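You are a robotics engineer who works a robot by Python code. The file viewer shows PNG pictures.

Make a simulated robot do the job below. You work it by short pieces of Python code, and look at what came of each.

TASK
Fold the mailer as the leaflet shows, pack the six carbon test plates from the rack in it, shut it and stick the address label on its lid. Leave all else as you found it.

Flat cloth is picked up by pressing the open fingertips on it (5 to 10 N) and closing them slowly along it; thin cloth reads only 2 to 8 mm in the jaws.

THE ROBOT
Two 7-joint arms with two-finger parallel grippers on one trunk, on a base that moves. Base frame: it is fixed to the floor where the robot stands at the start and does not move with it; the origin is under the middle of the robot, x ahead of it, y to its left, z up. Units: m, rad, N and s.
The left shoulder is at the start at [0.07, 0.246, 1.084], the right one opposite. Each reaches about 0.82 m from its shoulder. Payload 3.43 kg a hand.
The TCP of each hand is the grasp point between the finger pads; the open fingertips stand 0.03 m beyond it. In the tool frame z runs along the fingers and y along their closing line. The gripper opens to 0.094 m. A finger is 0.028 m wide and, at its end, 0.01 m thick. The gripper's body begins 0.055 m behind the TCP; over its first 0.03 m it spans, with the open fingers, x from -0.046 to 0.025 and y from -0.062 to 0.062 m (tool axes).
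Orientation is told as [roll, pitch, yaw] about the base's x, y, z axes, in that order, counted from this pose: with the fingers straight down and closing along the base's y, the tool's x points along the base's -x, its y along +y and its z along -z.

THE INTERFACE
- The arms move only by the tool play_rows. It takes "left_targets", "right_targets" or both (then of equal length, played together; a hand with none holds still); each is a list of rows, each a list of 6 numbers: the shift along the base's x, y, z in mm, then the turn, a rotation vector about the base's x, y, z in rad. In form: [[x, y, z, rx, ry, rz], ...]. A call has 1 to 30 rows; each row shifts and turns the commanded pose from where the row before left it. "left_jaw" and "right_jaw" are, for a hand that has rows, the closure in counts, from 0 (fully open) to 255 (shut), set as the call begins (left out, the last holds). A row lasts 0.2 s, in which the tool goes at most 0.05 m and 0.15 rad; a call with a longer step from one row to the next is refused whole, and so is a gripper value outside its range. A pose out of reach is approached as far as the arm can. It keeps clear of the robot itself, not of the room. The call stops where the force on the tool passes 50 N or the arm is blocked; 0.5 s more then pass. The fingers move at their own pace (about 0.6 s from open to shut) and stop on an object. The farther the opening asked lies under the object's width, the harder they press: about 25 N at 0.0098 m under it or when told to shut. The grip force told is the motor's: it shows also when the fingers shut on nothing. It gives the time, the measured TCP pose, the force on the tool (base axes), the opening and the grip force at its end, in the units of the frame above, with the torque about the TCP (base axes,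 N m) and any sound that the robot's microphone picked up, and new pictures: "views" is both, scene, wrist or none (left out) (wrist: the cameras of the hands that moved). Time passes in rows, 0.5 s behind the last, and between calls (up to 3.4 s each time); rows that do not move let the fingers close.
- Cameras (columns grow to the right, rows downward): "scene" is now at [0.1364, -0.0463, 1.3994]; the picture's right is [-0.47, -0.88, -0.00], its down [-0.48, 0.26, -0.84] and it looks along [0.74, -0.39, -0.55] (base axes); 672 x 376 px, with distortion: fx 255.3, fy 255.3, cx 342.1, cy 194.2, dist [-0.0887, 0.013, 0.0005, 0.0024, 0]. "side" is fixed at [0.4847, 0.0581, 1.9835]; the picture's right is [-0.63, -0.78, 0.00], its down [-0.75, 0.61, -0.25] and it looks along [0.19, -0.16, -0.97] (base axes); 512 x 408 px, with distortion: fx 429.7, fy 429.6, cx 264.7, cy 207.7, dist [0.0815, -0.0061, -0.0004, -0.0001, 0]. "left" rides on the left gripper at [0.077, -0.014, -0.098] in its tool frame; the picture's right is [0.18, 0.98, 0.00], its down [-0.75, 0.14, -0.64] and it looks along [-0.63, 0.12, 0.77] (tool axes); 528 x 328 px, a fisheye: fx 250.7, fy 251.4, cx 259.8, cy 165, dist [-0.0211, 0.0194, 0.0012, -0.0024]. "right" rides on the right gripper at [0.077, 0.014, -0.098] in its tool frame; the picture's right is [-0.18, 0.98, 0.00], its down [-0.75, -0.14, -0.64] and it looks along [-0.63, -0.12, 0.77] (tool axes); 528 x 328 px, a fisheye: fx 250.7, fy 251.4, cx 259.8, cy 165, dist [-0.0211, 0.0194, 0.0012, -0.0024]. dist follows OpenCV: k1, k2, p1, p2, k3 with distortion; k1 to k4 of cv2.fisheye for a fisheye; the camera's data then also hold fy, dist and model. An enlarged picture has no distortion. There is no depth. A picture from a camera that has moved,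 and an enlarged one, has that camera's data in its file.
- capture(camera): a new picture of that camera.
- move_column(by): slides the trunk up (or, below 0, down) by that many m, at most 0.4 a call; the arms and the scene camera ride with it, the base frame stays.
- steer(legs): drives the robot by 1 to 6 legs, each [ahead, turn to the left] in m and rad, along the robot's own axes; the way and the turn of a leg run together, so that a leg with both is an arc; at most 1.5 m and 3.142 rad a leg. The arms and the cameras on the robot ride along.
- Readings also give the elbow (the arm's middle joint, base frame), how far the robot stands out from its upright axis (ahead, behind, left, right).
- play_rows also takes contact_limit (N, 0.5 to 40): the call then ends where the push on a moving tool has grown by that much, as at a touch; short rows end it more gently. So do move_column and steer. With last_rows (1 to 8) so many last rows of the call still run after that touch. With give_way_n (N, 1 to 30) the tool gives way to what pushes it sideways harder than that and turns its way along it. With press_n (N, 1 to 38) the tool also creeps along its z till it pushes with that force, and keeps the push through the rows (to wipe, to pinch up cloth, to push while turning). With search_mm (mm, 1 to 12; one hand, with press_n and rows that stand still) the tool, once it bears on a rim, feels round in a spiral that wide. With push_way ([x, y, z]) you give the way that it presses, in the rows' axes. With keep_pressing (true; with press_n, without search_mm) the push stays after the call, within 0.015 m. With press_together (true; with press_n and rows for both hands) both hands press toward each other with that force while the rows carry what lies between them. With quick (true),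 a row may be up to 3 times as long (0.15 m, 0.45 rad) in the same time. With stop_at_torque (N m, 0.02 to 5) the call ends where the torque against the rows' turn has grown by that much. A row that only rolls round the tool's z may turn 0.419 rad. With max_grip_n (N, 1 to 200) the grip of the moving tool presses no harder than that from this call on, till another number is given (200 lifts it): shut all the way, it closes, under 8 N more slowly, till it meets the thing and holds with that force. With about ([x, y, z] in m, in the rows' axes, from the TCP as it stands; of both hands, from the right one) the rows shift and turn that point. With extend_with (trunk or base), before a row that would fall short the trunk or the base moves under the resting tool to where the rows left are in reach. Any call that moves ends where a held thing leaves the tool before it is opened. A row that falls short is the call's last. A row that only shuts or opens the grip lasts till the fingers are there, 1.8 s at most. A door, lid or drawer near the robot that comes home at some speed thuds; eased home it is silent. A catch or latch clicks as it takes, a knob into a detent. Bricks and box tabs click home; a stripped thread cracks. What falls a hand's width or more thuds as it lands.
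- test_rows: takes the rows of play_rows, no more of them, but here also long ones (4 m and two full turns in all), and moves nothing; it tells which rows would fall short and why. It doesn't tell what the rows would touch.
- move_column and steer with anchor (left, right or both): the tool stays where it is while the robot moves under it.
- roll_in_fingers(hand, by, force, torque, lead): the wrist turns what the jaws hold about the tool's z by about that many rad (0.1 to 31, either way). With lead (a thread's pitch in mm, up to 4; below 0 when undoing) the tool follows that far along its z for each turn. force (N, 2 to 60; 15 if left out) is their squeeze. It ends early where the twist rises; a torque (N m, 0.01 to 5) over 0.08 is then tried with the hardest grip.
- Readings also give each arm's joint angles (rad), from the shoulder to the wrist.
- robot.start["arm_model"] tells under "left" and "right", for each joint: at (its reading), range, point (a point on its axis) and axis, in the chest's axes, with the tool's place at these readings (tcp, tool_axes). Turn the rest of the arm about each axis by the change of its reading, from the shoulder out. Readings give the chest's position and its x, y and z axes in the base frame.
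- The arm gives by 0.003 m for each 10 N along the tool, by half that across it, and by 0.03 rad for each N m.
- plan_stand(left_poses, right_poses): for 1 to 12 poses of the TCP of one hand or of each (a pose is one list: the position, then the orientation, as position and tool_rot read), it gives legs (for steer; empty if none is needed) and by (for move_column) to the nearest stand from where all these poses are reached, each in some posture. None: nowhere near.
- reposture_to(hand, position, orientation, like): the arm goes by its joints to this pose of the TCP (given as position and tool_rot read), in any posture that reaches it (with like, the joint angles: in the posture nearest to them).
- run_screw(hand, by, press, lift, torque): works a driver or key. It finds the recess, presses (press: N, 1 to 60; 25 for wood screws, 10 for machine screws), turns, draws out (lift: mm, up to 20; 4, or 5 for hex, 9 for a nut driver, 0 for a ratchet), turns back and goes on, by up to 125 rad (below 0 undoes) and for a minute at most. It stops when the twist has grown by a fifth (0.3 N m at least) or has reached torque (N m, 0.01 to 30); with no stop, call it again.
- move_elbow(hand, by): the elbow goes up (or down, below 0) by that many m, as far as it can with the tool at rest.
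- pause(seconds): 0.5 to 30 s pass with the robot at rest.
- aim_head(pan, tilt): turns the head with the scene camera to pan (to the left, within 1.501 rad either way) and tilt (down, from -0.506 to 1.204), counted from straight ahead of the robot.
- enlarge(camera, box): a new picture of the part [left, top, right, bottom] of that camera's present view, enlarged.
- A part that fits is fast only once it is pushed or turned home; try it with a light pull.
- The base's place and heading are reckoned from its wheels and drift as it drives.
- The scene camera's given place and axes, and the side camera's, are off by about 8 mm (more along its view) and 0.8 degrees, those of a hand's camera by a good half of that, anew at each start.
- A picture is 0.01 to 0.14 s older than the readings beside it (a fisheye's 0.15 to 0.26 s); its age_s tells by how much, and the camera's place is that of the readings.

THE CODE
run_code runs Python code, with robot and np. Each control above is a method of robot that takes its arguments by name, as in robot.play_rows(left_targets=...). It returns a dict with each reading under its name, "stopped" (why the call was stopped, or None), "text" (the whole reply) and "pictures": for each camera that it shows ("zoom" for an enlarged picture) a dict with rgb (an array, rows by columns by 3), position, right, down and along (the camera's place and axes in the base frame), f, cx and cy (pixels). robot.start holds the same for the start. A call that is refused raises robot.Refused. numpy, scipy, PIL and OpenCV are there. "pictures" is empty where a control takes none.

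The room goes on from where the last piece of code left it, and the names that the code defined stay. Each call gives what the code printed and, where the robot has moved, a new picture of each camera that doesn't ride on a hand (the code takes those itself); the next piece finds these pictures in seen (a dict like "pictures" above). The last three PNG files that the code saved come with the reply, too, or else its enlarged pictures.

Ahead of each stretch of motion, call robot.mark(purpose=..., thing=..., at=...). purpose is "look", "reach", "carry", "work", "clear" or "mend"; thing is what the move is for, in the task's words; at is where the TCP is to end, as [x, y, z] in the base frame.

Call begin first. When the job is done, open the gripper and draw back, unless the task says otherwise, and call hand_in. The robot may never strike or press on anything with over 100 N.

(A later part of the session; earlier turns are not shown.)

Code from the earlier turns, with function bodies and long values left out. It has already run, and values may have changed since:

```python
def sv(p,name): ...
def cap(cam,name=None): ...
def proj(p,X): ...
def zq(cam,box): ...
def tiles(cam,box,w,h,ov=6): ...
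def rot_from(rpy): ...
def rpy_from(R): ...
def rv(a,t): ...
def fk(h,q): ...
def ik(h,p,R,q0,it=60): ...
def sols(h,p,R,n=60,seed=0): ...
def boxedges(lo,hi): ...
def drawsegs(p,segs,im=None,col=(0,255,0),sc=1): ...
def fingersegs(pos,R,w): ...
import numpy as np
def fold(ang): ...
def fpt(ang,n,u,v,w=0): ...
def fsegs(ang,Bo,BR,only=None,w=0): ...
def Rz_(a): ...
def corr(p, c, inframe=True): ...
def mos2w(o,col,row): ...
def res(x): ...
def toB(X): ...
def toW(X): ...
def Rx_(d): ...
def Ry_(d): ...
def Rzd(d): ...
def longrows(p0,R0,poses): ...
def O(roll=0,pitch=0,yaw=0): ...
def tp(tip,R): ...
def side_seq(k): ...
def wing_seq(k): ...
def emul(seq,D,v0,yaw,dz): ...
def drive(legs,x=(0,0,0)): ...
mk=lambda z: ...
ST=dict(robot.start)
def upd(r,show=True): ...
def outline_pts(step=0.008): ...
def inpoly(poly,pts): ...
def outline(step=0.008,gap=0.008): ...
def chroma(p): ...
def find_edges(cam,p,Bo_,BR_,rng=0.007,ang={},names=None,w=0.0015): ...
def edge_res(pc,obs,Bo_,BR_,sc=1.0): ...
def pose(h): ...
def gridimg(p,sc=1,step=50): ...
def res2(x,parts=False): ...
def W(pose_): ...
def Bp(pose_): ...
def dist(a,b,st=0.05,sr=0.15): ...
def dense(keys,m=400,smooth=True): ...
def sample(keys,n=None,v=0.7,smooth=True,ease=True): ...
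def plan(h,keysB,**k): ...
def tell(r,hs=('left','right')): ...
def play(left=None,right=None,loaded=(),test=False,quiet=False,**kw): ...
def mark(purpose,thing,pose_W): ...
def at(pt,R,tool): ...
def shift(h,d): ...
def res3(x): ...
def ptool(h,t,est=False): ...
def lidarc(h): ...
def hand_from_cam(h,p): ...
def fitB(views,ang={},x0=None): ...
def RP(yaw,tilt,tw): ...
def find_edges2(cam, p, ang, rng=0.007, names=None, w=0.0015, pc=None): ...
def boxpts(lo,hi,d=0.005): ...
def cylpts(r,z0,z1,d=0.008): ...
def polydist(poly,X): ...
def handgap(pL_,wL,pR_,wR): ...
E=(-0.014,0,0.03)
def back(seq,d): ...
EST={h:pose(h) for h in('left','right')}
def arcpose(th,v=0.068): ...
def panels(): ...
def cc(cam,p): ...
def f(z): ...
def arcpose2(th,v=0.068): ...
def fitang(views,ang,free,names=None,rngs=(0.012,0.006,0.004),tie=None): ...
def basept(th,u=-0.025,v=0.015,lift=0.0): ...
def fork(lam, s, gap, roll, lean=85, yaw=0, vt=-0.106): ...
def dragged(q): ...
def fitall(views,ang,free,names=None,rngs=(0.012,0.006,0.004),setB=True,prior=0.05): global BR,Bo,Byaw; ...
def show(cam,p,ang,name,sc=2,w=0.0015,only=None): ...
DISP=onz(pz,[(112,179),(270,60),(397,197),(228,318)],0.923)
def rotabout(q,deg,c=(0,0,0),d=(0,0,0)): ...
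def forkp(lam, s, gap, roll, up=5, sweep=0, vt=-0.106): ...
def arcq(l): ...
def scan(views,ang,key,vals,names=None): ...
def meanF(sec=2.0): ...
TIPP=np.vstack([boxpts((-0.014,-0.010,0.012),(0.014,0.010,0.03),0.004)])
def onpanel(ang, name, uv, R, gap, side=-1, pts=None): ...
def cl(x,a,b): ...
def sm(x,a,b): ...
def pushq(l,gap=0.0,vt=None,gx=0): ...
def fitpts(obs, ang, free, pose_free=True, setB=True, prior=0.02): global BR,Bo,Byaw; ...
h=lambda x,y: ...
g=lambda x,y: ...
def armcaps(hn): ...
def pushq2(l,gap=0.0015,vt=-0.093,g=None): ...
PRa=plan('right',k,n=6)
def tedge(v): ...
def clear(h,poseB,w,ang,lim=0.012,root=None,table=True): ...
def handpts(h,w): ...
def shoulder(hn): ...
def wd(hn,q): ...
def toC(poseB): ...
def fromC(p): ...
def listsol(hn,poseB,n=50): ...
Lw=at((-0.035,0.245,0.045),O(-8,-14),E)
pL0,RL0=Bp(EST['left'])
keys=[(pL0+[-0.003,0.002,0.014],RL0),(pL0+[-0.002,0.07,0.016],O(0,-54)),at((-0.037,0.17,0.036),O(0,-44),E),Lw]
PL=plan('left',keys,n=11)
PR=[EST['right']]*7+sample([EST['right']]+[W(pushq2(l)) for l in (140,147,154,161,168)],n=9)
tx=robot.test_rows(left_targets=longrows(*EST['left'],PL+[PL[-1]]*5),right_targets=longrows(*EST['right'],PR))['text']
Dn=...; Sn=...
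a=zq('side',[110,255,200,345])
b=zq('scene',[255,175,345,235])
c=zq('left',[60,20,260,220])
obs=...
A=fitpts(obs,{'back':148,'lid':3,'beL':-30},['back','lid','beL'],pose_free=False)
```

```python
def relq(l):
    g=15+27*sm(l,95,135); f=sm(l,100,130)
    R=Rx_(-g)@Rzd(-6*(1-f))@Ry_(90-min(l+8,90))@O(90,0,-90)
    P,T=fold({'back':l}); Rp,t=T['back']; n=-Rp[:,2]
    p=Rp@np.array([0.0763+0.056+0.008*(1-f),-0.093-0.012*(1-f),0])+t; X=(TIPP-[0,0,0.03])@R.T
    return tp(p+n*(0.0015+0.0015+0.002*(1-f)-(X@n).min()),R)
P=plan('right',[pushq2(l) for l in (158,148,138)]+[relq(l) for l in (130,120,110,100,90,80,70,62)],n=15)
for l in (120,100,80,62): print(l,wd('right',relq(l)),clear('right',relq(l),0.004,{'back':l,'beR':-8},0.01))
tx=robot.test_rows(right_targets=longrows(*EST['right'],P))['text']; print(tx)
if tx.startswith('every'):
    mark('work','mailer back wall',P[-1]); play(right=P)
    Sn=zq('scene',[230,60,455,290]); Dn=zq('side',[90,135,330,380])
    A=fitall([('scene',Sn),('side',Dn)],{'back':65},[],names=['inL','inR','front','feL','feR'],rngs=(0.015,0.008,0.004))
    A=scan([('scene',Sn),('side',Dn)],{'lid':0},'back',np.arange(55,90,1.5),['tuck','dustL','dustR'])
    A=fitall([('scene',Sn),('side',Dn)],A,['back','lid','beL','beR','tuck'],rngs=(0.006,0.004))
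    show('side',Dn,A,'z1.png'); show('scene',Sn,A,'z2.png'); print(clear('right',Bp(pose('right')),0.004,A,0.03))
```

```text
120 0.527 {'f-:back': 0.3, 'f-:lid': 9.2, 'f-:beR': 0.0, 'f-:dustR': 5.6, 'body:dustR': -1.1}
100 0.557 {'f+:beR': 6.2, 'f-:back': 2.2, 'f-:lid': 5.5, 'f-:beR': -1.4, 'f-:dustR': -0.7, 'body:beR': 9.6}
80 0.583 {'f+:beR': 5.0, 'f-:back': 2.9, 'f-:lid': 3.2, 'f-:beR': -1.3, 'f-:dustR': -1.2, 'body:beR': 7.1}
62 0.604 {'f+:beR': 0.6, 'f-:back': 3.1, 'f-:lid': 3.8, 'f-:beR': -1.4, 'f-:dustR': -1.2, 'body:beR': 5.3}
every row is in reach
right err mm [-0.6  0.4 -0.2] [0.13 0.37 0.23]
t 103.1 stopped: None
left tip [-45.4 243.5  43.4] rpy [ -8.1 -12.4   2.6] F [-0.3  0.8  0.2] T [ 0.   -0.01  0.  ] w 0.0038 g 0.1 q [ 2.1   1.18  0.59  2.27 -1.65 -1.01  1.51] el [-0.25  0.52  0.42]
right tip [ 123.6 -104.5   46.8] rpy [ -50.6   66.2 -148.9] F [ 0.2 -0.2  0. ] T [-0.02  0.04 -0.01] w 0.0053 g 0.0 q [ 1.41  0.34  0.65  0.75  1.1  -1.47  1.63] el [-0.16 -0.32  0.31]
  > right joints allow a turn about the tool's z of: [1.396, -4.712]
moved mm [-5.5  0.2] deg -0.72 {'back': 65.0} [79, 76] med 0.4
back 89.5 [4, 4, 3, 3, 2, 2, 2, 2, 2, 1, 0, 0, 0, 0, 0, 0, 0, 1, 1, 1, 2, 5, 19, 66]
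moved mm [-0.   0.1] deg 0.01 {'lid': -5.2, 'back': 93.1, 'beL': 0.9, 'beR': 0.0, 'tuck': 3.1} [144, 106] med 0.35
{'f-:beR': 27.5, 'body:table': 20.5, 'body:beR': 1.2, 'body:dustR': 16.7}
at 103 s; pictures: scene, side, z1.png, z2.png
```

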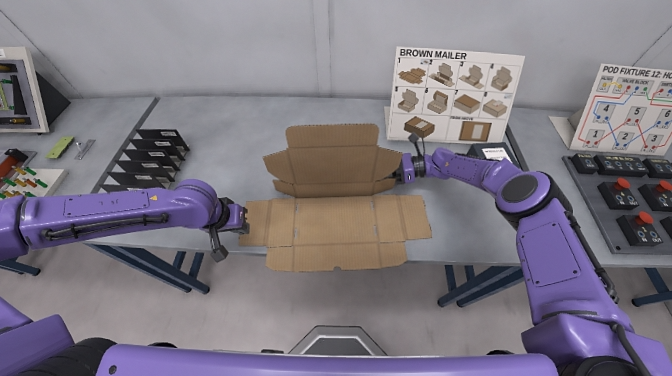

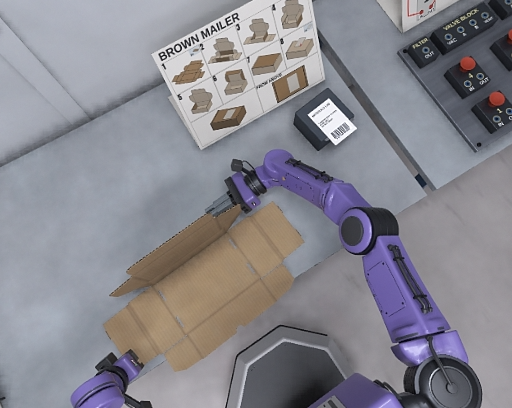

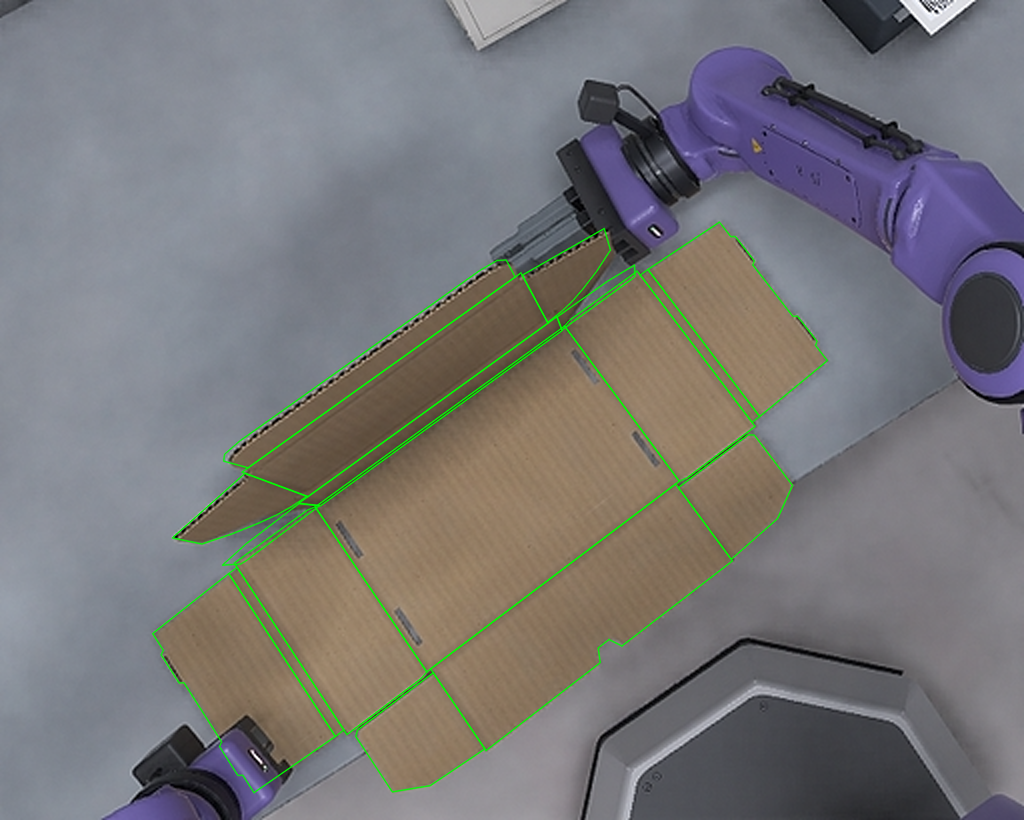

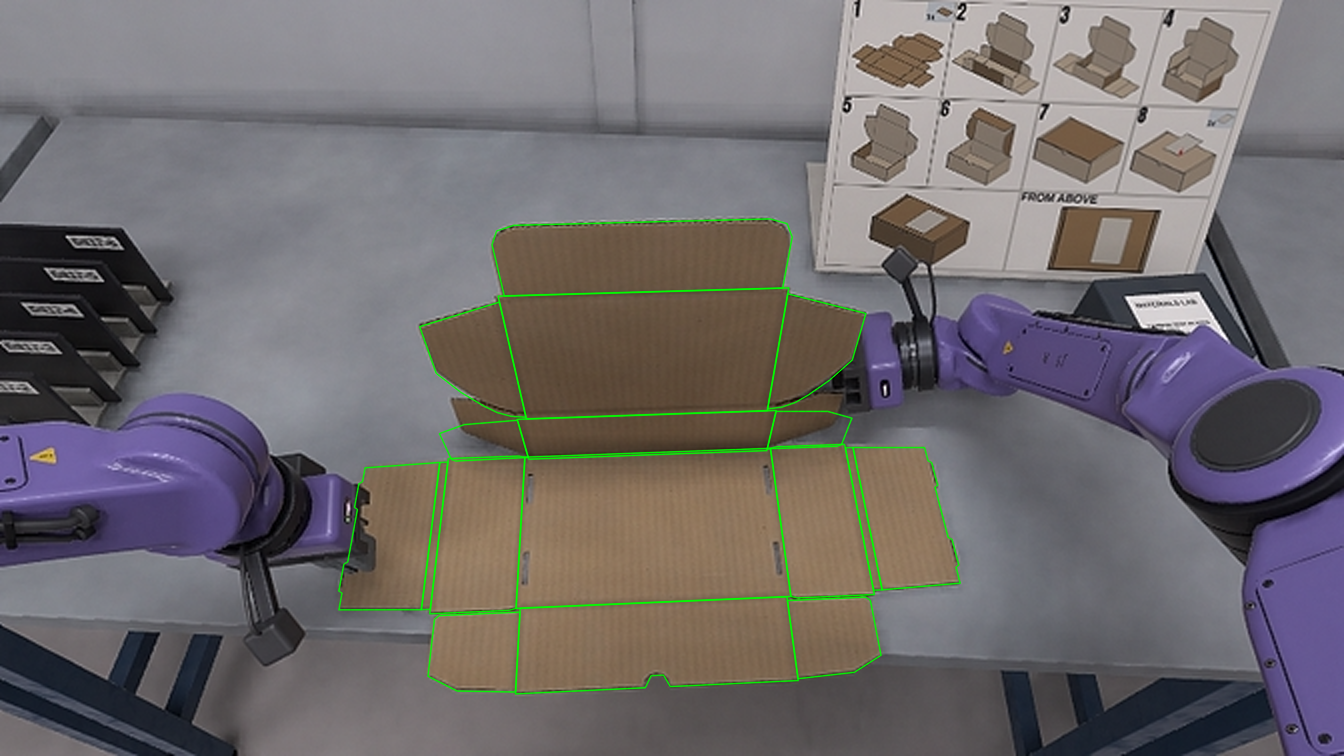

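```python
a=zq('scene',[265,165,325,205]); b=zq('scene',[360,160,425,202]); c=zq('left',[40,20,260,220])
sv(a,'z1.png'); sv(b,'z2.png')
for be in (-20,-30):
    A2=dict(A); A2['beL']=A2['beR']=be
show('left',c,A2,'z3.png',w=0,sc=1.5)
obs=[('scene',Sn,h(451,399),'beL',131.4,186.5,0),('scene',Sn,h(461,431),'beL',81,185.5,0),('scene',Sn,h(843,393),'beR',131.4,-186.5,0),('scene',Sn,h(838,425),'beR',81,-185.5,0)]
A=fitpts(obs,A2,['beL','beR'],pose_free=False)
```

```text
moved [ 0. -0.] -0.0 {'lid': -5.2, 'back': 93.1, 'beL': -25.6, 'beR': -18.0, 'tuck': 3.1} res [2.2 2.  2.9 5.4]
at 103 s; pictures: z1.png, z2.png, z3.png
```

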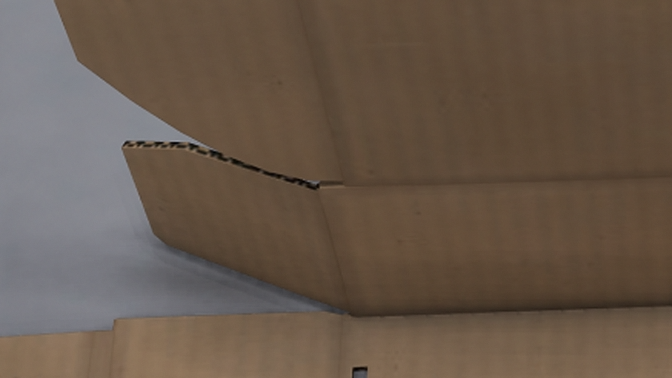

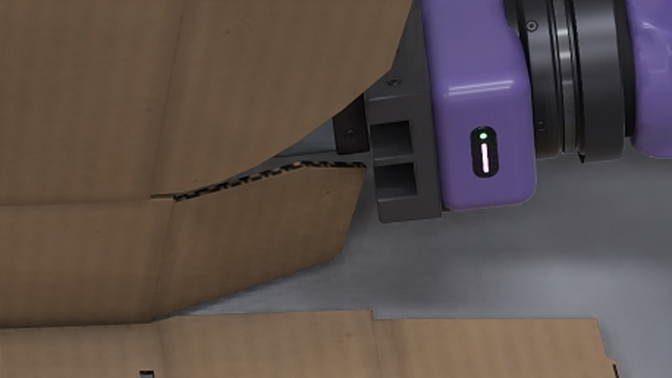

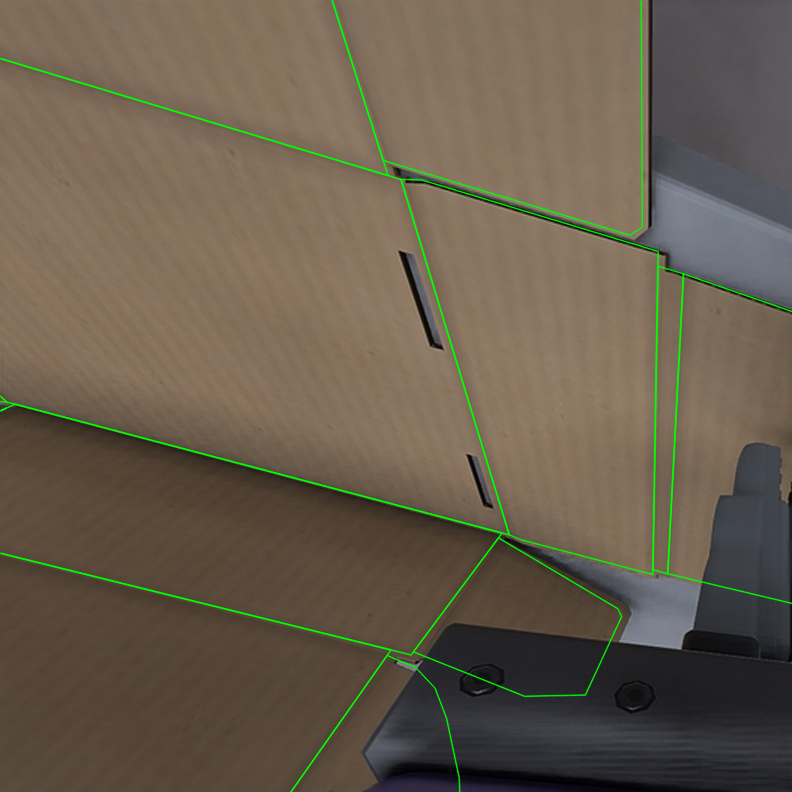

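```python
Rn_=cap('right'); show('right',Rn_,A,'z1.png',w=0)
c=zq('left',[130,120,210,200]); show('left',c,A,'z2.png',w=0,sc=1.5)
a=zq('side',[125,255,185,310]); show('side',a,A,'z3.png',w=0,sc=1.5)
```

```text
at 103 s; pictures: z1.png, z2.png, z3.png
```

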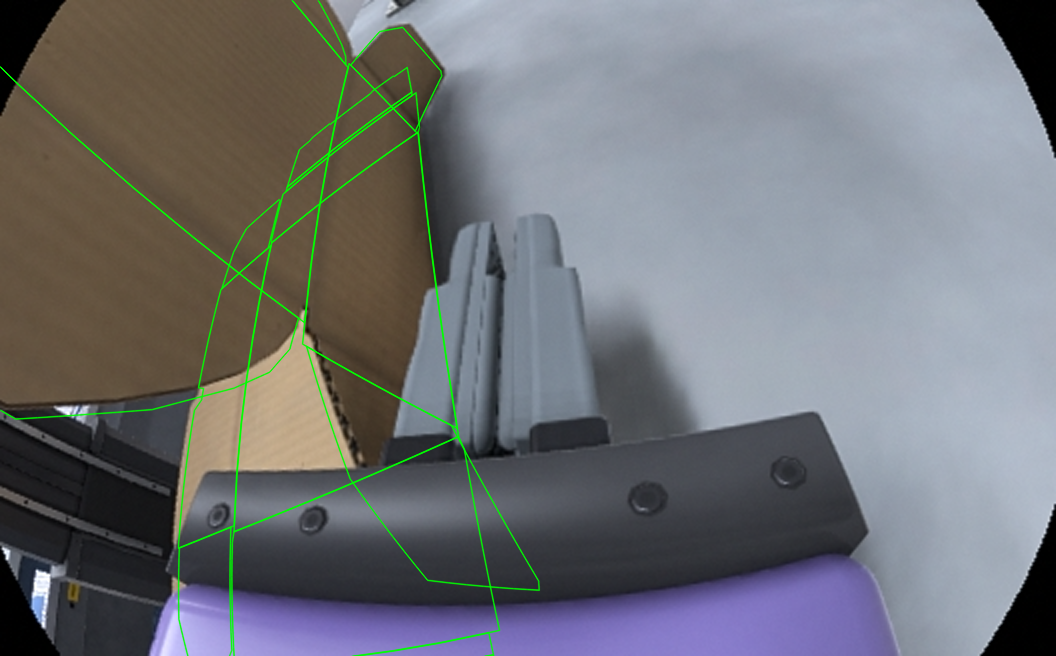

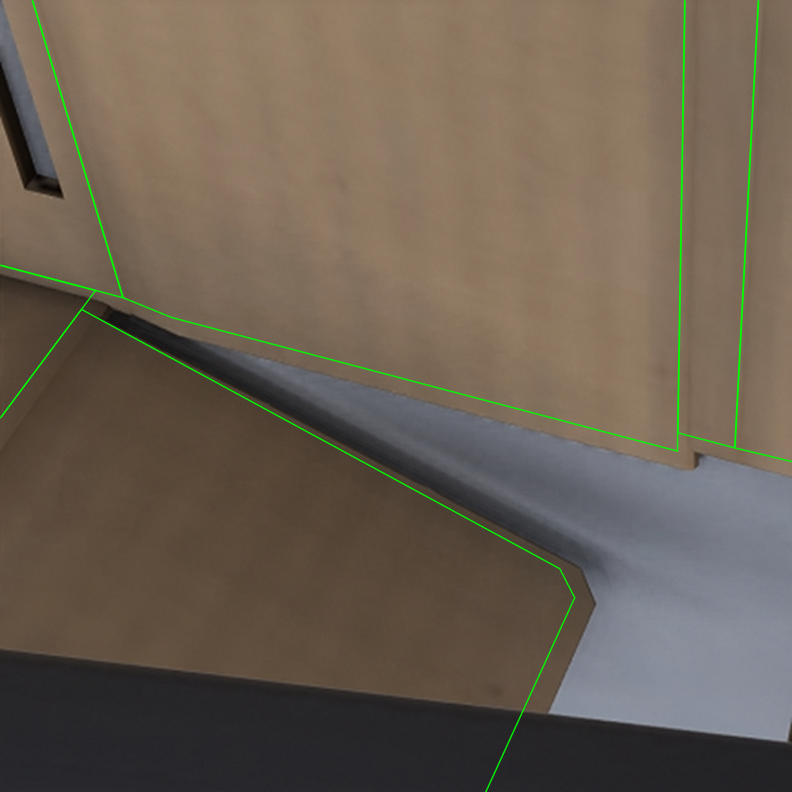

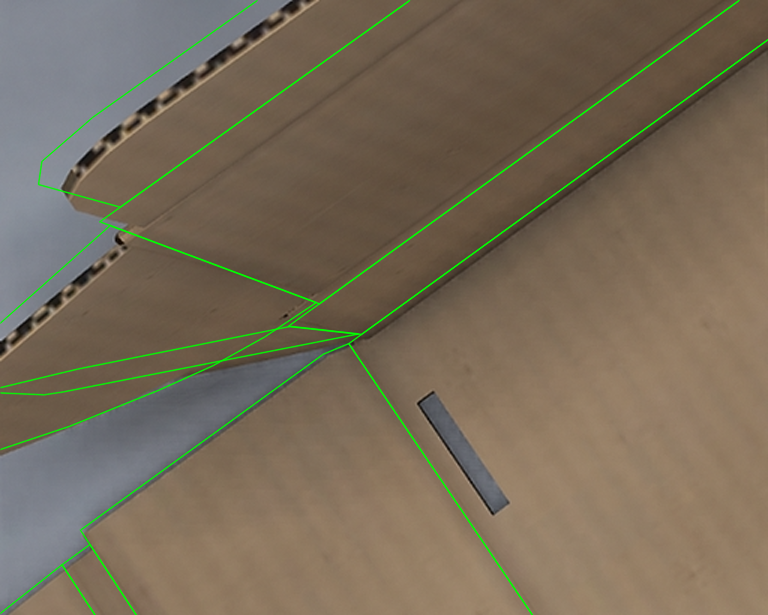

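```python
A.update(back=92,lid=-4,tuck=0,beL=-27,beR=-27)
print('edge',tedge(np.array([-0.2,0,0.07,0.2])),'disp',toB(DISP)[3],toB(DISP)[0],'sh',shoulder('left'),shoulder('right'))
def dispgap(q):
    D_=toB(DISP); w=q[0]-0.19*q[1][:,2]; X=np.array([[w[0],w[1],max(0,w[2]-0.072)]]); return round(float(polydist(D_[:,:2],X)[0]),3)
RRh=O(0,-8,0); ET=(0.014,0,0.03)
Rhold=at((0.003,-0.04,0.0015+0.006),RRh,ET)
keys=[tp((0.120,-0.16,0.055),Rx_(-26)@Rzd(-6)@Ry_(14)@O(90,0,-90)),tp((0.10,-0.205,0.07),O(50,0,-88)),tp((0.03,-0.19,0.075),O(32,-4,-65)),tp((0.008,-0.10,0.055),O(12,-8,-20)),Rhold]
PR=plan('right',keys,n=20)
RLf=O(-12,-30)
f0=at((-0.135,0.072,-0.030),RLf,E)
PL=plan('left',[at((-0.07,0.13,0.04),O(-8,-20),E),at((-0.15,0.072,0.025),O(-10,-29),E),at((-0.156,0.070,-0.010),RLf,E),f0],n=14)
PL=[EST['left']]*3+PL+[PL[-1]]*3
for i,(a_,b_) in enumerate(zip(PL,PR)): print(i,wd('left',Bp(a_)),clear('left',Bp(a_),0.004,A,0.010),'|',dispgap(Bp(b_)),clear('right',Bp(b_),0.004,A,0.010),clear('right',Bp(b_),0.094,A,0.006) if i>11 else '',handgap(Bp(a_),0.004,Bp(b_),0.094))
play(PL,PR,test=True)
```

```text
edge [-0.1319 -0.1118 -0.1048 -0.0918] disp [ 0.1126 -0.4537  0.0716] [ 0.2161 -0.4537  0.0716] sh [-0.3877  0.263   0.3773] [-0.4188 -0.228   0.3773]
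0 0.317 {} | 0.132 {'f-:beR': -1.0}  337
1 0.317 {} | 0.124 {'f+:beR': 9.5, 'f-:beR': -1.3}  358
2 0.317 {} | 0.128 {'f+:beR': 6.7, 'f-:beR': -1.5}  378
3 0.314 {} | 0.138 {}  387
4 0.31 {} | 0.153 {}  383
5 0.304 {} | 0.173 {}  366
6 0.298 {} | 0.198 {}  344
7 0.292 {} | 0.225 {}  321
8 0.287 {} | 0.251 {}  284
9 0.278 {} | 0.269 {}  258
10 0.27 {} | 0.287 {}  235
11 0.263 {} | 0.305 {}  213
12 0.26 {} | 0.325 {} {} 196
13 0.267 {'f+:front': 9.4} | 0.346 {} {} 186
14 0.282 {'f-:front': 8.7} | 0.368 {} {} 176
15 0.297 {'f+:front': 7.2, 'f-:front': 5.1} | 0.389 {} {} 155
16 0.304 {'f+:front': 1.8, 'f-:front': -0.2} | 0.41 {} {} 133
17 0.304 {'f+:front': 1.8, 'f-:front': -0.2} | 0.431 {} {} 112
18 0.304 {'f+:front': 1.8, 'f-:front': -0.2} | 0.449 {} {} 96
19 0.304 {'f+:front': 1.8, 'f-:front': -0.2} | 0.46 {'f+:table': 9.0, 'f+:base': 6.0, 'f-:table': 9.0, 'f-:base': 6.0} {'f+:base': 6.0, 'f-:base': 6.0} 88
20 rows: every row is in reach
at 103 s; pictures: scene, side
```

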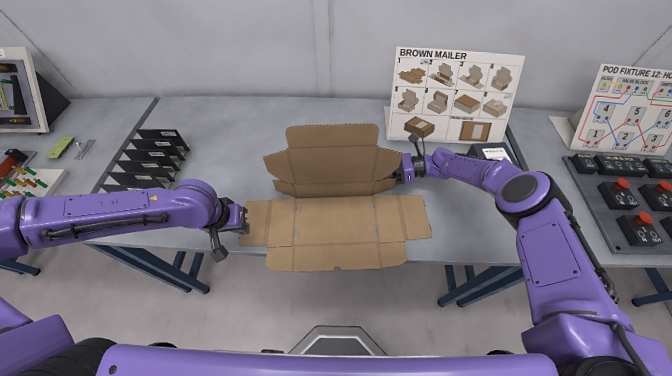

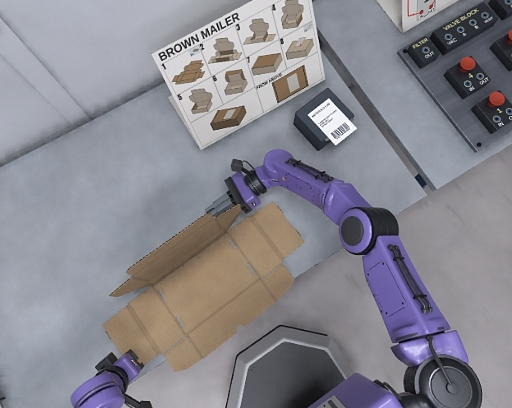

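```python
keys=[tp((0.128,-0.16,0.056),Rx_(-26)@Rzd(-4)@Ry_(14)@O(90,0,-90)),tp((0.105,-0.208,0.07),O(50,0,-88)),tp((0.025,-0.19,0.075),O(32,-4,-62))]
PR=plan('right',keys,n=12)
PL=plan('left',[at((-0.07,0.13,0.04),O(-8,-20),E),at((-0.125,0.08,0.035),O(-10,-27),E)],n=12)
play(PL,PR,test=True)
mark('reach','mailer',W(Rhold)); play(PL,PR)
Sn=zq('scene',[230,60,455,290]); Dn=zq('side',[90,135,330,380])
A=fitall([('scene',Sn),('side',Dn)],A,['back','lid','beL','beR'],rngs=(0.008,0.004))
show('scene',Sn,A,'z1.png')
```

```text
12 rows: every row is in reach
left err mm [0.6 0.4 0.5] [-0.05  0.83 -0.35]
right err mm [-0.2 -0.1  1. ] [-0.07  0.37 -0.16]
t 106.7 stopped: None
left tip [-137.3   79.2   29.1] rpy [-11.2 -25.7   4.7] F [-0.4  0.1 -0.3] T [-0.01  0.02  0.01] w 0.0038 g 0.1 q [ 1.68  0.57  0.84  2.47 -2.17 -1.44  2.72] el [-0.12  0.38  0.39]
right tip [  24.7 -190.1   76. ] rpy [ 19.2  26.2 -58.9] F [ 1.5  0.1 -0.3] T [ 0.   -0.03  0.01] w 0.0053 g 0.0 q [ 2.23  0.42  0.18  1.73  0.45 -0.7   0.78] el [-0.2  -0.36  0.52]
  > left joints allow a turn about the tool's z of: [3.142, -0.524]
  > right joints allow a turn about the tool's z of: [2.618, -4.712]
moved mm [-0.1 -0.1] deg 0.07 {'lid': -0.5, 'back': 90.4, 'beL': -26.3, 'beR': -22.9, 'tuck': 0.0} [138, 98] med 0.35
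at 107 s; pictures: scene, side, z1.png
```

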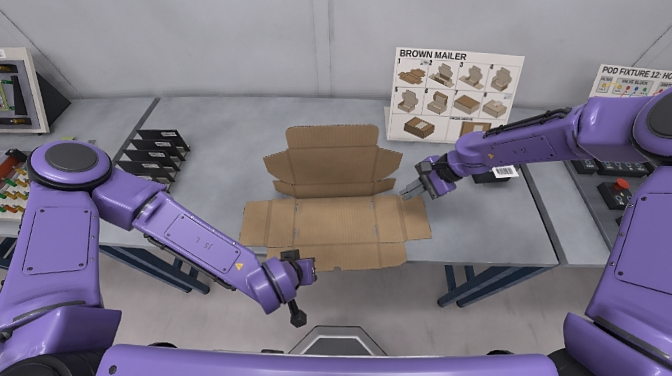

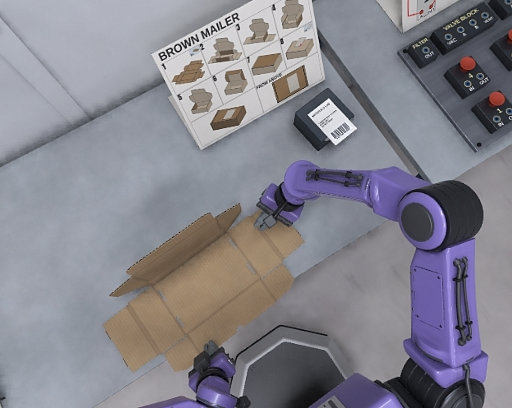

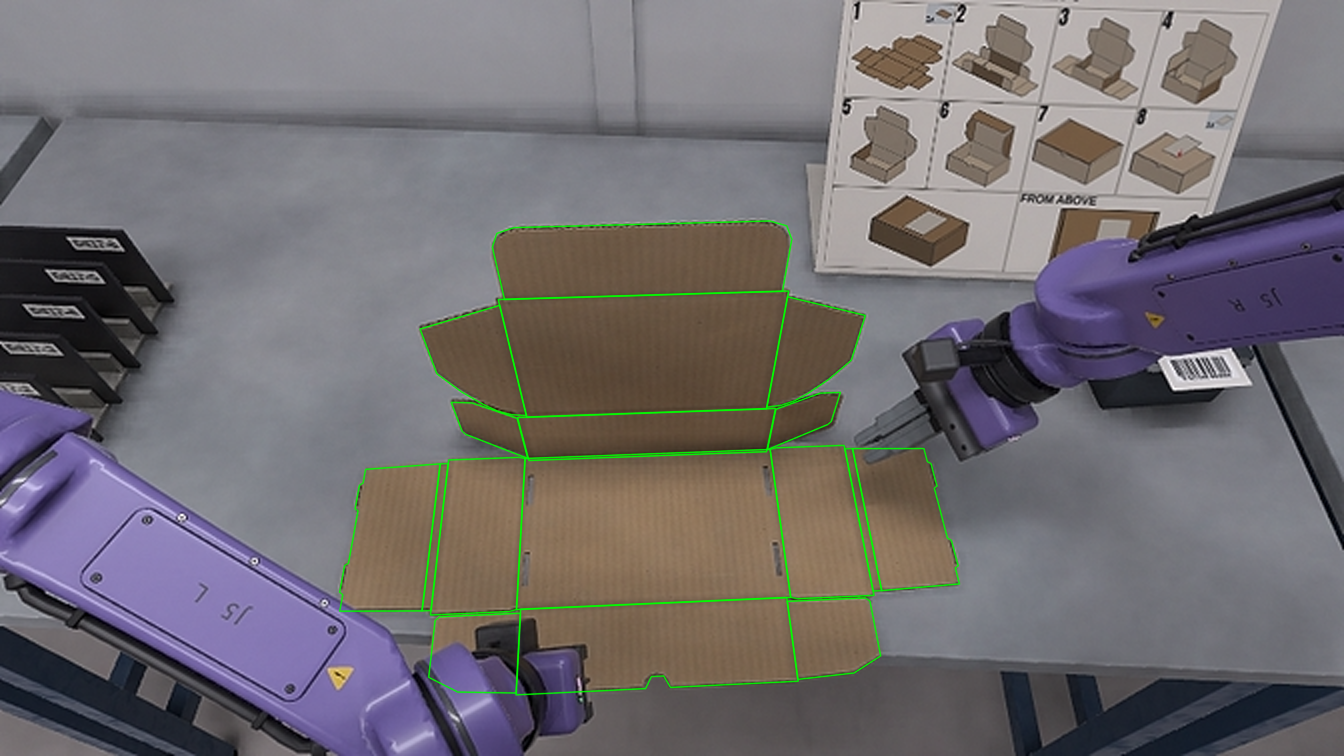

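```python
def zoomat(cam,XB,half=30):
    p=cc(cam,cap(cam)); uv=proj(p,toW(XB))[0]; H,Wd=p['rgb'].shape[:2]; k=(Wd/H if cam in('scene','side') else 1)
    box=[max(0,uv[0]-half*k),max(0,uv[1]-half),min(Wd,uv[0]+half*k),min(H,uv[1]+half)]
    return zq(cam,box)
Rn_=cap('right'); show('right',Rn_,A,'z1.png',w=0)
e=zoomat('left',fpt(A,'beL',0.09,0.15),40); sv(e,'z2.png')
try:
    g_=zoomat('right',fpt(A,'beR',0.085,-0.14),55); sv(g_,'z3.png')
except Exception as ex: print(ex)
```

```text
at 107 s; pictures: z1.png, z2.png, z3.png
```

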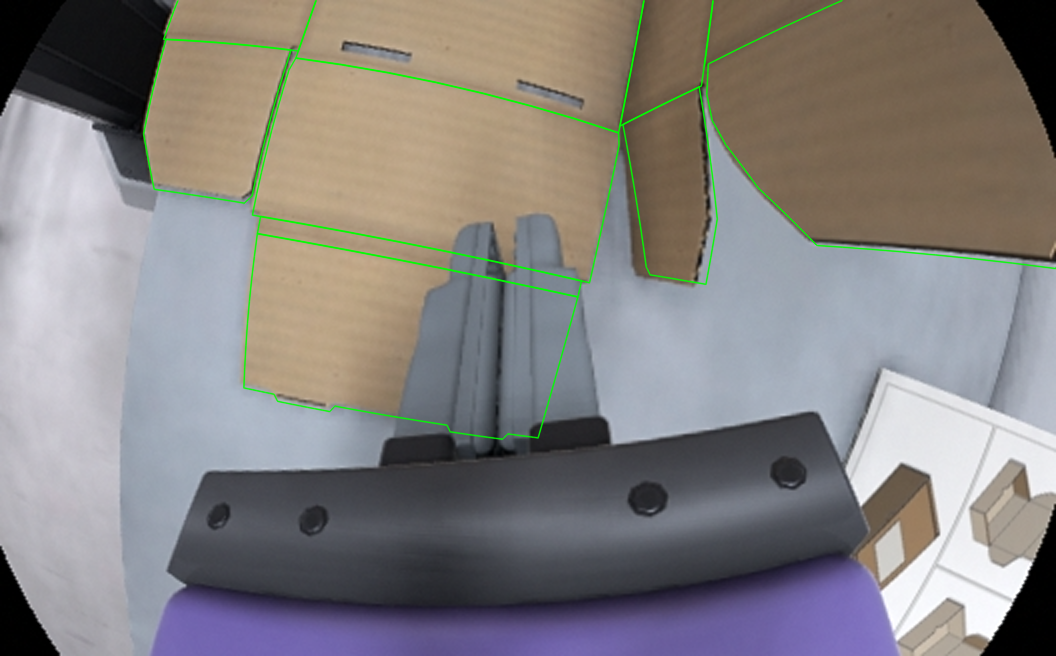

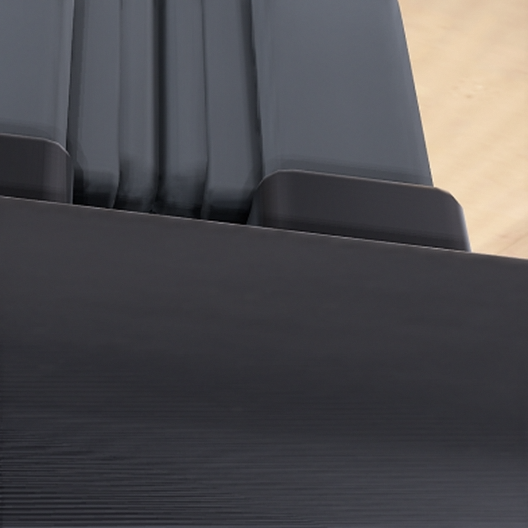

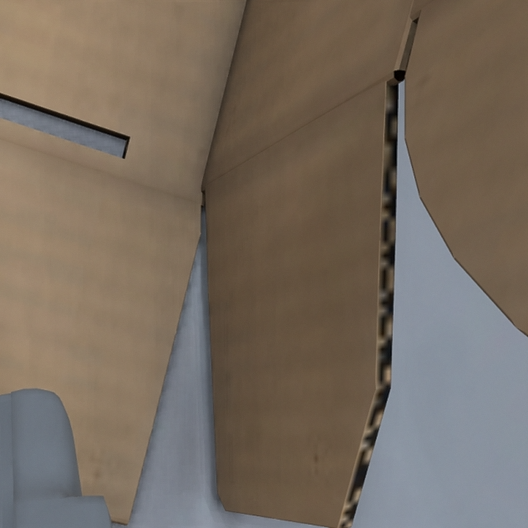

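```python
PR=plan('right',[tp((0.008,-0.10,0.055),O(12,-8,-20)),Rhold],n=10)
f0=at((-0.135,0.072,-0.035),RLf,E)
PL=plan('left',[at((-0.152,0.072,0.022),O(-10,-29),E),at((-0.157,0.071,-0.012),RLf,E),f0],n=8)
for i,b_ in enumerate(PR): print(i,clear('right',Bp(b_),min(0.094,0.094*(i+1)/3),A,0.010))
play(PL,PR,test=True)
mark('reach','mailer',PR[-1]); play(PL,PR,right_jaw=0)
t=shift('right',(0,0,-0.004)); mark('work','mailer',t)
play(right=[t]*7,press_n=20,push_way=[0,0,-1],keep_pressing=True)
Sn=zq('scene',[230,60,455,290]); Dn=zq('side',[90,135,330,380])
A=fitall([('scene',Sn),('side',Dn)],A,['back','beL','beR'],rngs=(0.008,0.004))
show('scene',Sn,A,'z1.png')
```

```text
0 {}
1 {}
2 {'f+:dustR': 9.6, 'body:dustR': 5.8}
3 {}
4 {}
5 {}
6 {}
7 {}
8 {}
9 {'f+:table': 9.0, 'f+:base': 6.0, 'f-:table': 9.0, 'f-:base': 6.0}
10 rows: every row is in reach
left err mm [0.4 0.3 0.1] [0.28 0.5  0.09]
right err mm [ 0.4  0.1 -0.2] [ 0.11  0.21 -0.11]
t 110.1 stopped: None
left tip [-147.    71.   -41.9] rpy [-13.4 -28.8   6.8] F [-0.2 -0.1 -0.5] T [ 0.02  0.   -0.02] w 0.0038 g 0.0 q [ 1.34  0.56  0.85  2.31 -2.46 -1.54  2.78] el [-0.13  0.38  0.3 ]
right tip [ 17.1 -39.8   9.3] rpy [ 0.1 -7.8 -0.1] F [ 0.  -0.7 -0.8] T [ 0.03 -0.02  0.02] w 0.0934 g 0.0 q [ 2.05 -0.1   0.52  1.63 -0.83 -0.63  1.31] el [-0.15 -0.2   0.49]
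  > left joints allow a turn about the tool's z of: [2.793, -1.222]
  > right joints allow a turn about the tool's z of: [1.396, -4.538]
t 111.6 stopped: None
left tip [-149.    72.   -41.2] rpy [-13.4 -28.9   6.8] F [-0.3 -0.4  0.1] T [ 0.03 -0.04  0.  ] w 0.0038 g 0.1 q [ 1.34  0.56  0.85  2.31 -2.46 -1.54  2.78] el [-0.13  0.38  0.3 ]
right tip [ 16.2 -40.5   1.8] rpy [ 0.1 -7.9 -0.1] F [ 0.5 -0.5 20.1] T [-0.1   0.19 -0.02] w 0.0935 g 0.0 q [ 2.03 -0.12  0.51  1.62 -0.83 -0.62  1.3 ] el [-0.15 -0.2   0.48]
  > right joints allow a turn about the tool's z of: [1.396, -4.538]
moved mm [0.1 0.2] deg -0.03 {'lid': -0.5, 'back': 90.4, 'beL': -26.4, 'beR': -19.0, 'tuck': 0.0} [141, 103] med 0.36
at 112 s; pictures: scene, side, z1.png
```

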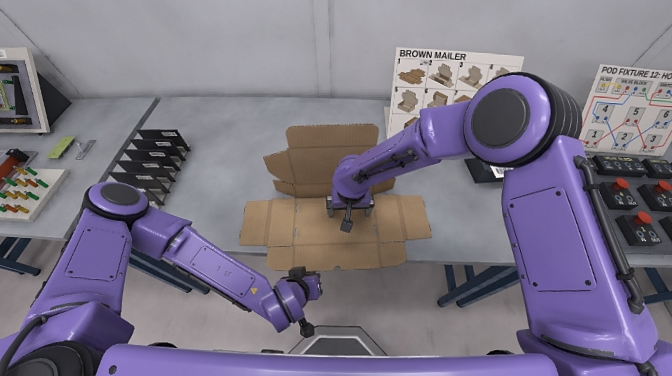

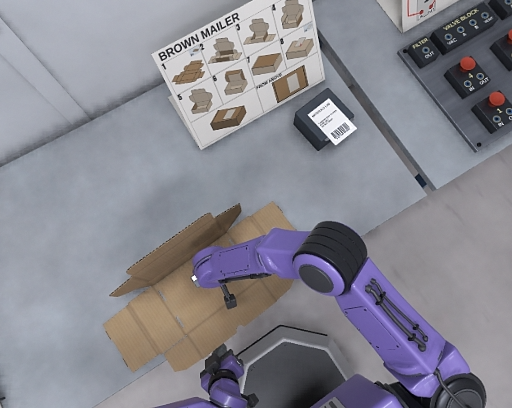

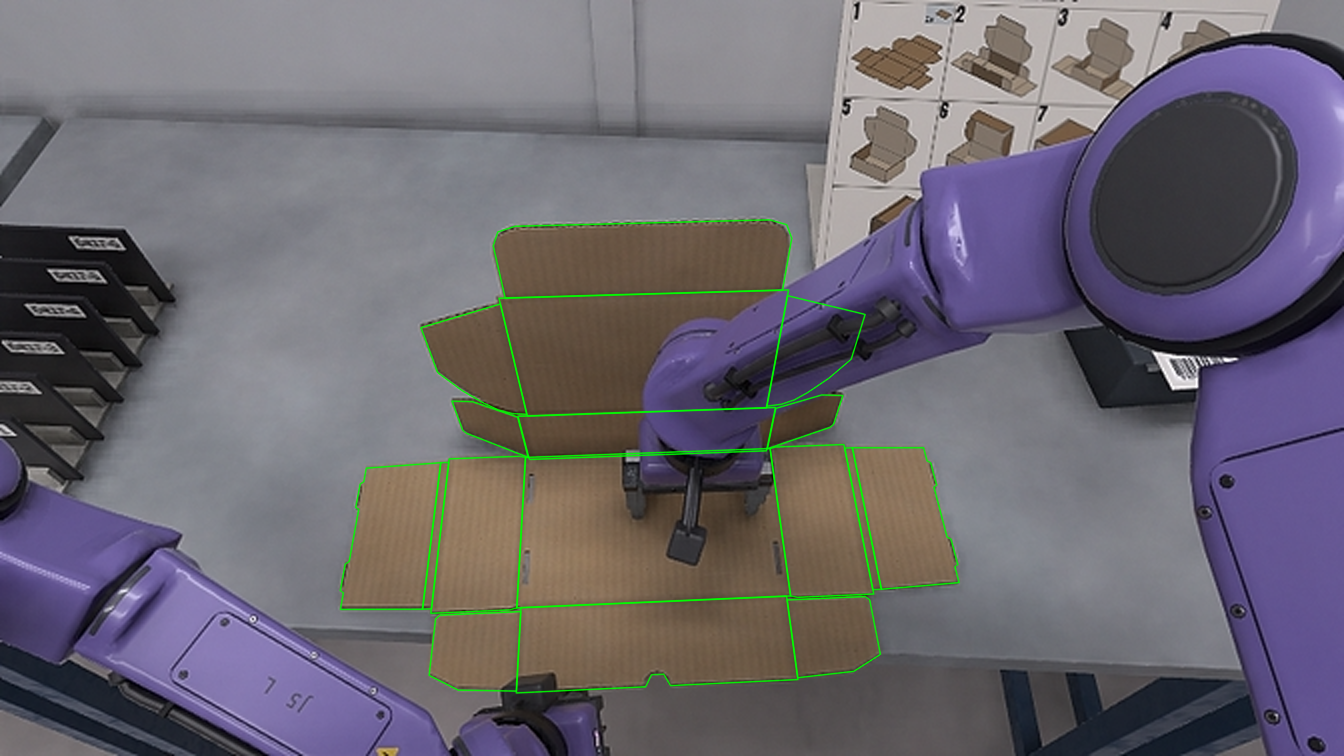

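```python
Sn=zq('scene',[230,60,455,290]); Dn=zq('side',[90,135,330,380])
sv(Sn,'s1.png'); sv(Dn,'s2.png')
S0=cap('scene'); sv(S0,'s0.png')
```

```text
at 112 s; pictures: s1.png, s2.png, s0.png
```

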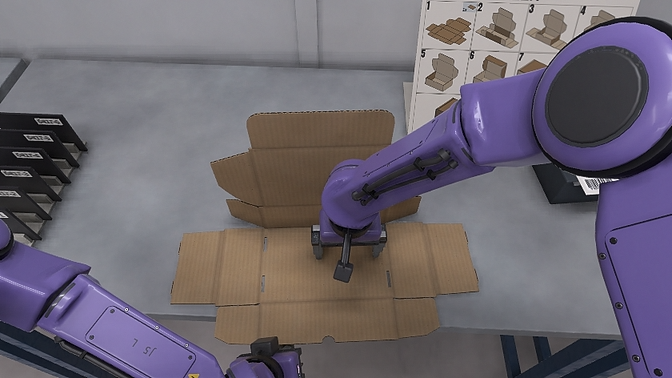

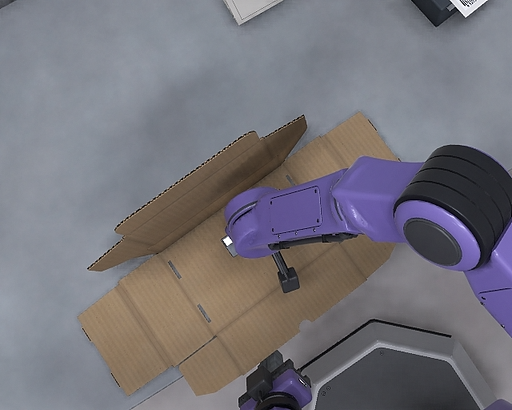

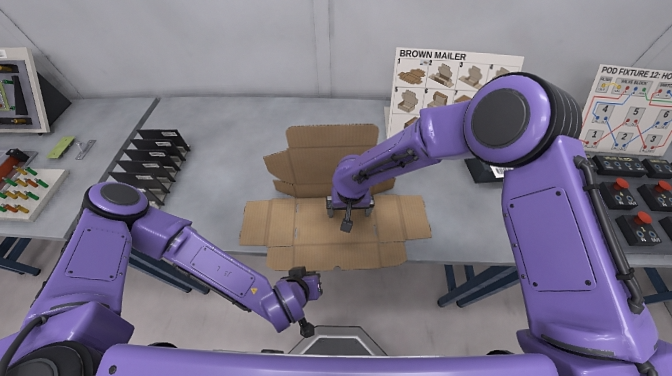

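```python
print(ptool('left',E), ptool('left',E,True), ST['left_width'])
def frontpose(a,R,v=0.07,rad=0.056,s_=0.024):
    a_=np.radians(a)
    pit=np.degrees(np.arctan2(R[0,2],-R[2,2]))
    if a<90-pit-2:
        P_=np.array([-0.0763-0.0727*np.cos(a_)-0.0015*np.sin(a_),v,0.0727*np.sin(a_)-0.0015*np.cos(a_)])
        return at(P_+s_*R[:,2],R,E)
    an=dict(A); an['front']=a
    return onpanel(an,'front',(-0.0763-rad,v),R,0.0,side=-1,pts=TIPP*[1,1.2,1])
keysF=[frontpose(2,O(-12,-30),0.076),frontpose(25,O(-12,-30),0.076),frontpose(50,O(-11,-29),0.074,s_=0.021),frontpose(75,O(-10,-28),0.066),frontpose(100,O(-10,-27),0.066),frontpose(120,O(-10,-26),0.066),frontpose(134,O(-10,-25),0.066)]
pRh=Bp(pose('right'))
for a,k in zip((2,25,50,75,100,120,134),keysF):
    an=dict(A); an['front']=a
    print(a,((k[0]+k[1]@np.array(E))*1000).round(1),clear('left',k,0.004,an),handgap(k,0.004,pRh,0.094),wd('left',k), clear('right',pRh,0.094,an))
PF=plan('left',keysF,n=13)
play(left=PF,test=True)
```

```text
[-0.1369  0.0732 -0.0344] [-0.135   0.0719 -0.0351] 0.0038
2 [-137.    71.7  -19.3] {'f+:front': -0.6, 'f-:front': -1.2} 83 0.297 {'f+:table': 1.4, 'f+:base': -1.4, 'f-:table': 1.3, 'f-:base': -1.3}
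25 [-130.8   71.7    9. ] {'f+:front': -0.0, 'f-:front': -1.5} 71 0.28 {'f+:table': 1.4, 'f+:base': -1.4, 'f-:table': 1.3, 'f-:base': -1.3}
50 [-114.    70.5   36.7] {'f+:front': 0.1, 'f-:front': -1.2} 53 0.273 {'f+:table': 1.4, 'f+:base': -1.4, 'f-:table': 1.3, 'f-:base': -1.3}
75 [-91.7  67.4  49.5] {'f+:front': 0.6, 'f-:front': 0.0} 36 0.284 {'f+:table': 1.4, 'f+:base': -1.4, 'f-:table': 1.3, 'f-:base': -1.3}
100 [-68.5  64.5  55.1] {'f+:front': 0.0, 'f-:front': 0.4} 31 0.299 {'f+:table': 1.4, 'f+:base': -1.4, 'f-:table': 1.3, 'f-:base': -1.3}
120 [-50.   62.3  50.8] {'f+:front': -0.0, 'f-:front': 1.2} 27 0.317 {'f+:table': 1.4, 'f+:base': -1.4, 'f-:table': 1.3, 'f-:base': -1.3}
134 [-37.7  61.2  44.2] {'f+:front': -0.0, 'f-:front': 1.7} 25 0.33 {'f+:table': 1.4, 'f+:base': -1.4, 'f-:table': 1.3, 'f-:base': -1.3}
13 rows: every row is in reach
at 112 s; pictures: scene, side
```

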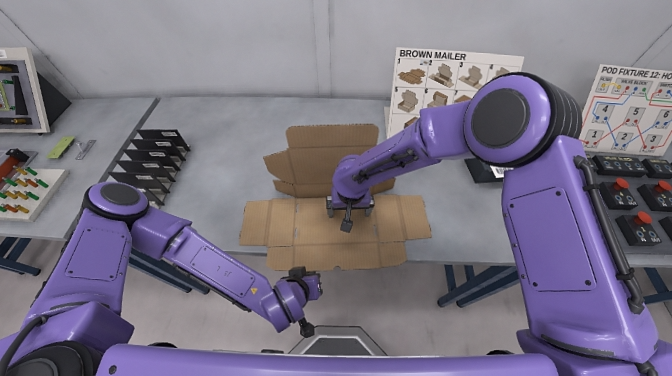

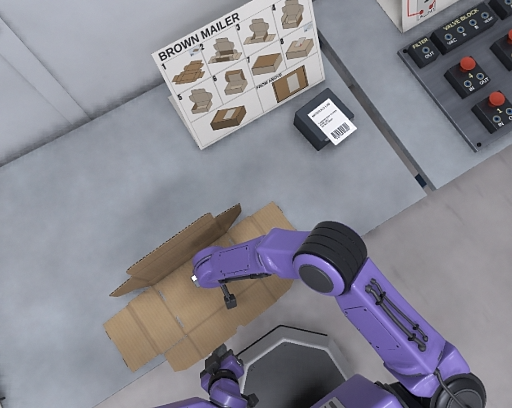

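```python
mark('work','mailer front wall',PF[-1])
r=play(left=PF,loaded=('left',))
for i in range(3): r=meanF(2.0)
Sn=zq('scene',[230,60,455,290]); Dn=zq('side',[90,135,330,380])
A1=dict(A); A1['front']=133
show('scene',Sn,A1,'s1.png'); show('side',Dn,A1,'s2.png')
print(ptool('left',E))
```

```text
t 114.7 stopped: None
left tip [-55.7  62.   38.9] rpy [-10.9 -24.4   4.4] F [-5.1  0.7 -0.1] T [0.02 0.13 0.03] w 0.004 g 0.3 q [ 1.58  0.65  1.07  2.23 -2.02 -1.32  2.32] el [-0.13  0.4   0.37]
right tip [ 16.3 -40.6   1.9] rpy [ 0.1 -8.1 -0.1] F [-0.2 -1.7 20.2] T [-0.07  0.2  -0.01] w 0.0935 g 0.0 q [ 2.02 -0.12  0.51  1.61 -0.84 -0.61  1.31] el [-0.15 -0.19  0.48]
  > left joints allow a turn about the tool's z of: [5.061, -0.698]
t 116.7 {'left': array([-4.5499,  0.9914, -0.06  ]), 'right': array([ 0.3078, -1.6819, 20.16  ])}
t 118.7 {'left': array([-4.2452,  0.83  , -0.01  ]), 'right': array([ 0.1131, -1.5174, 20.28  ])}
t 120.7 {'left': array([-4.1042,  0.794 , -0.06  ]), 'right': array([ 0.0936, -1.538 , 20.29  ])}
[-0.0426  0.063   0.0446]
at 121 s; pictures: scene, side, s1.png, s2.png
```

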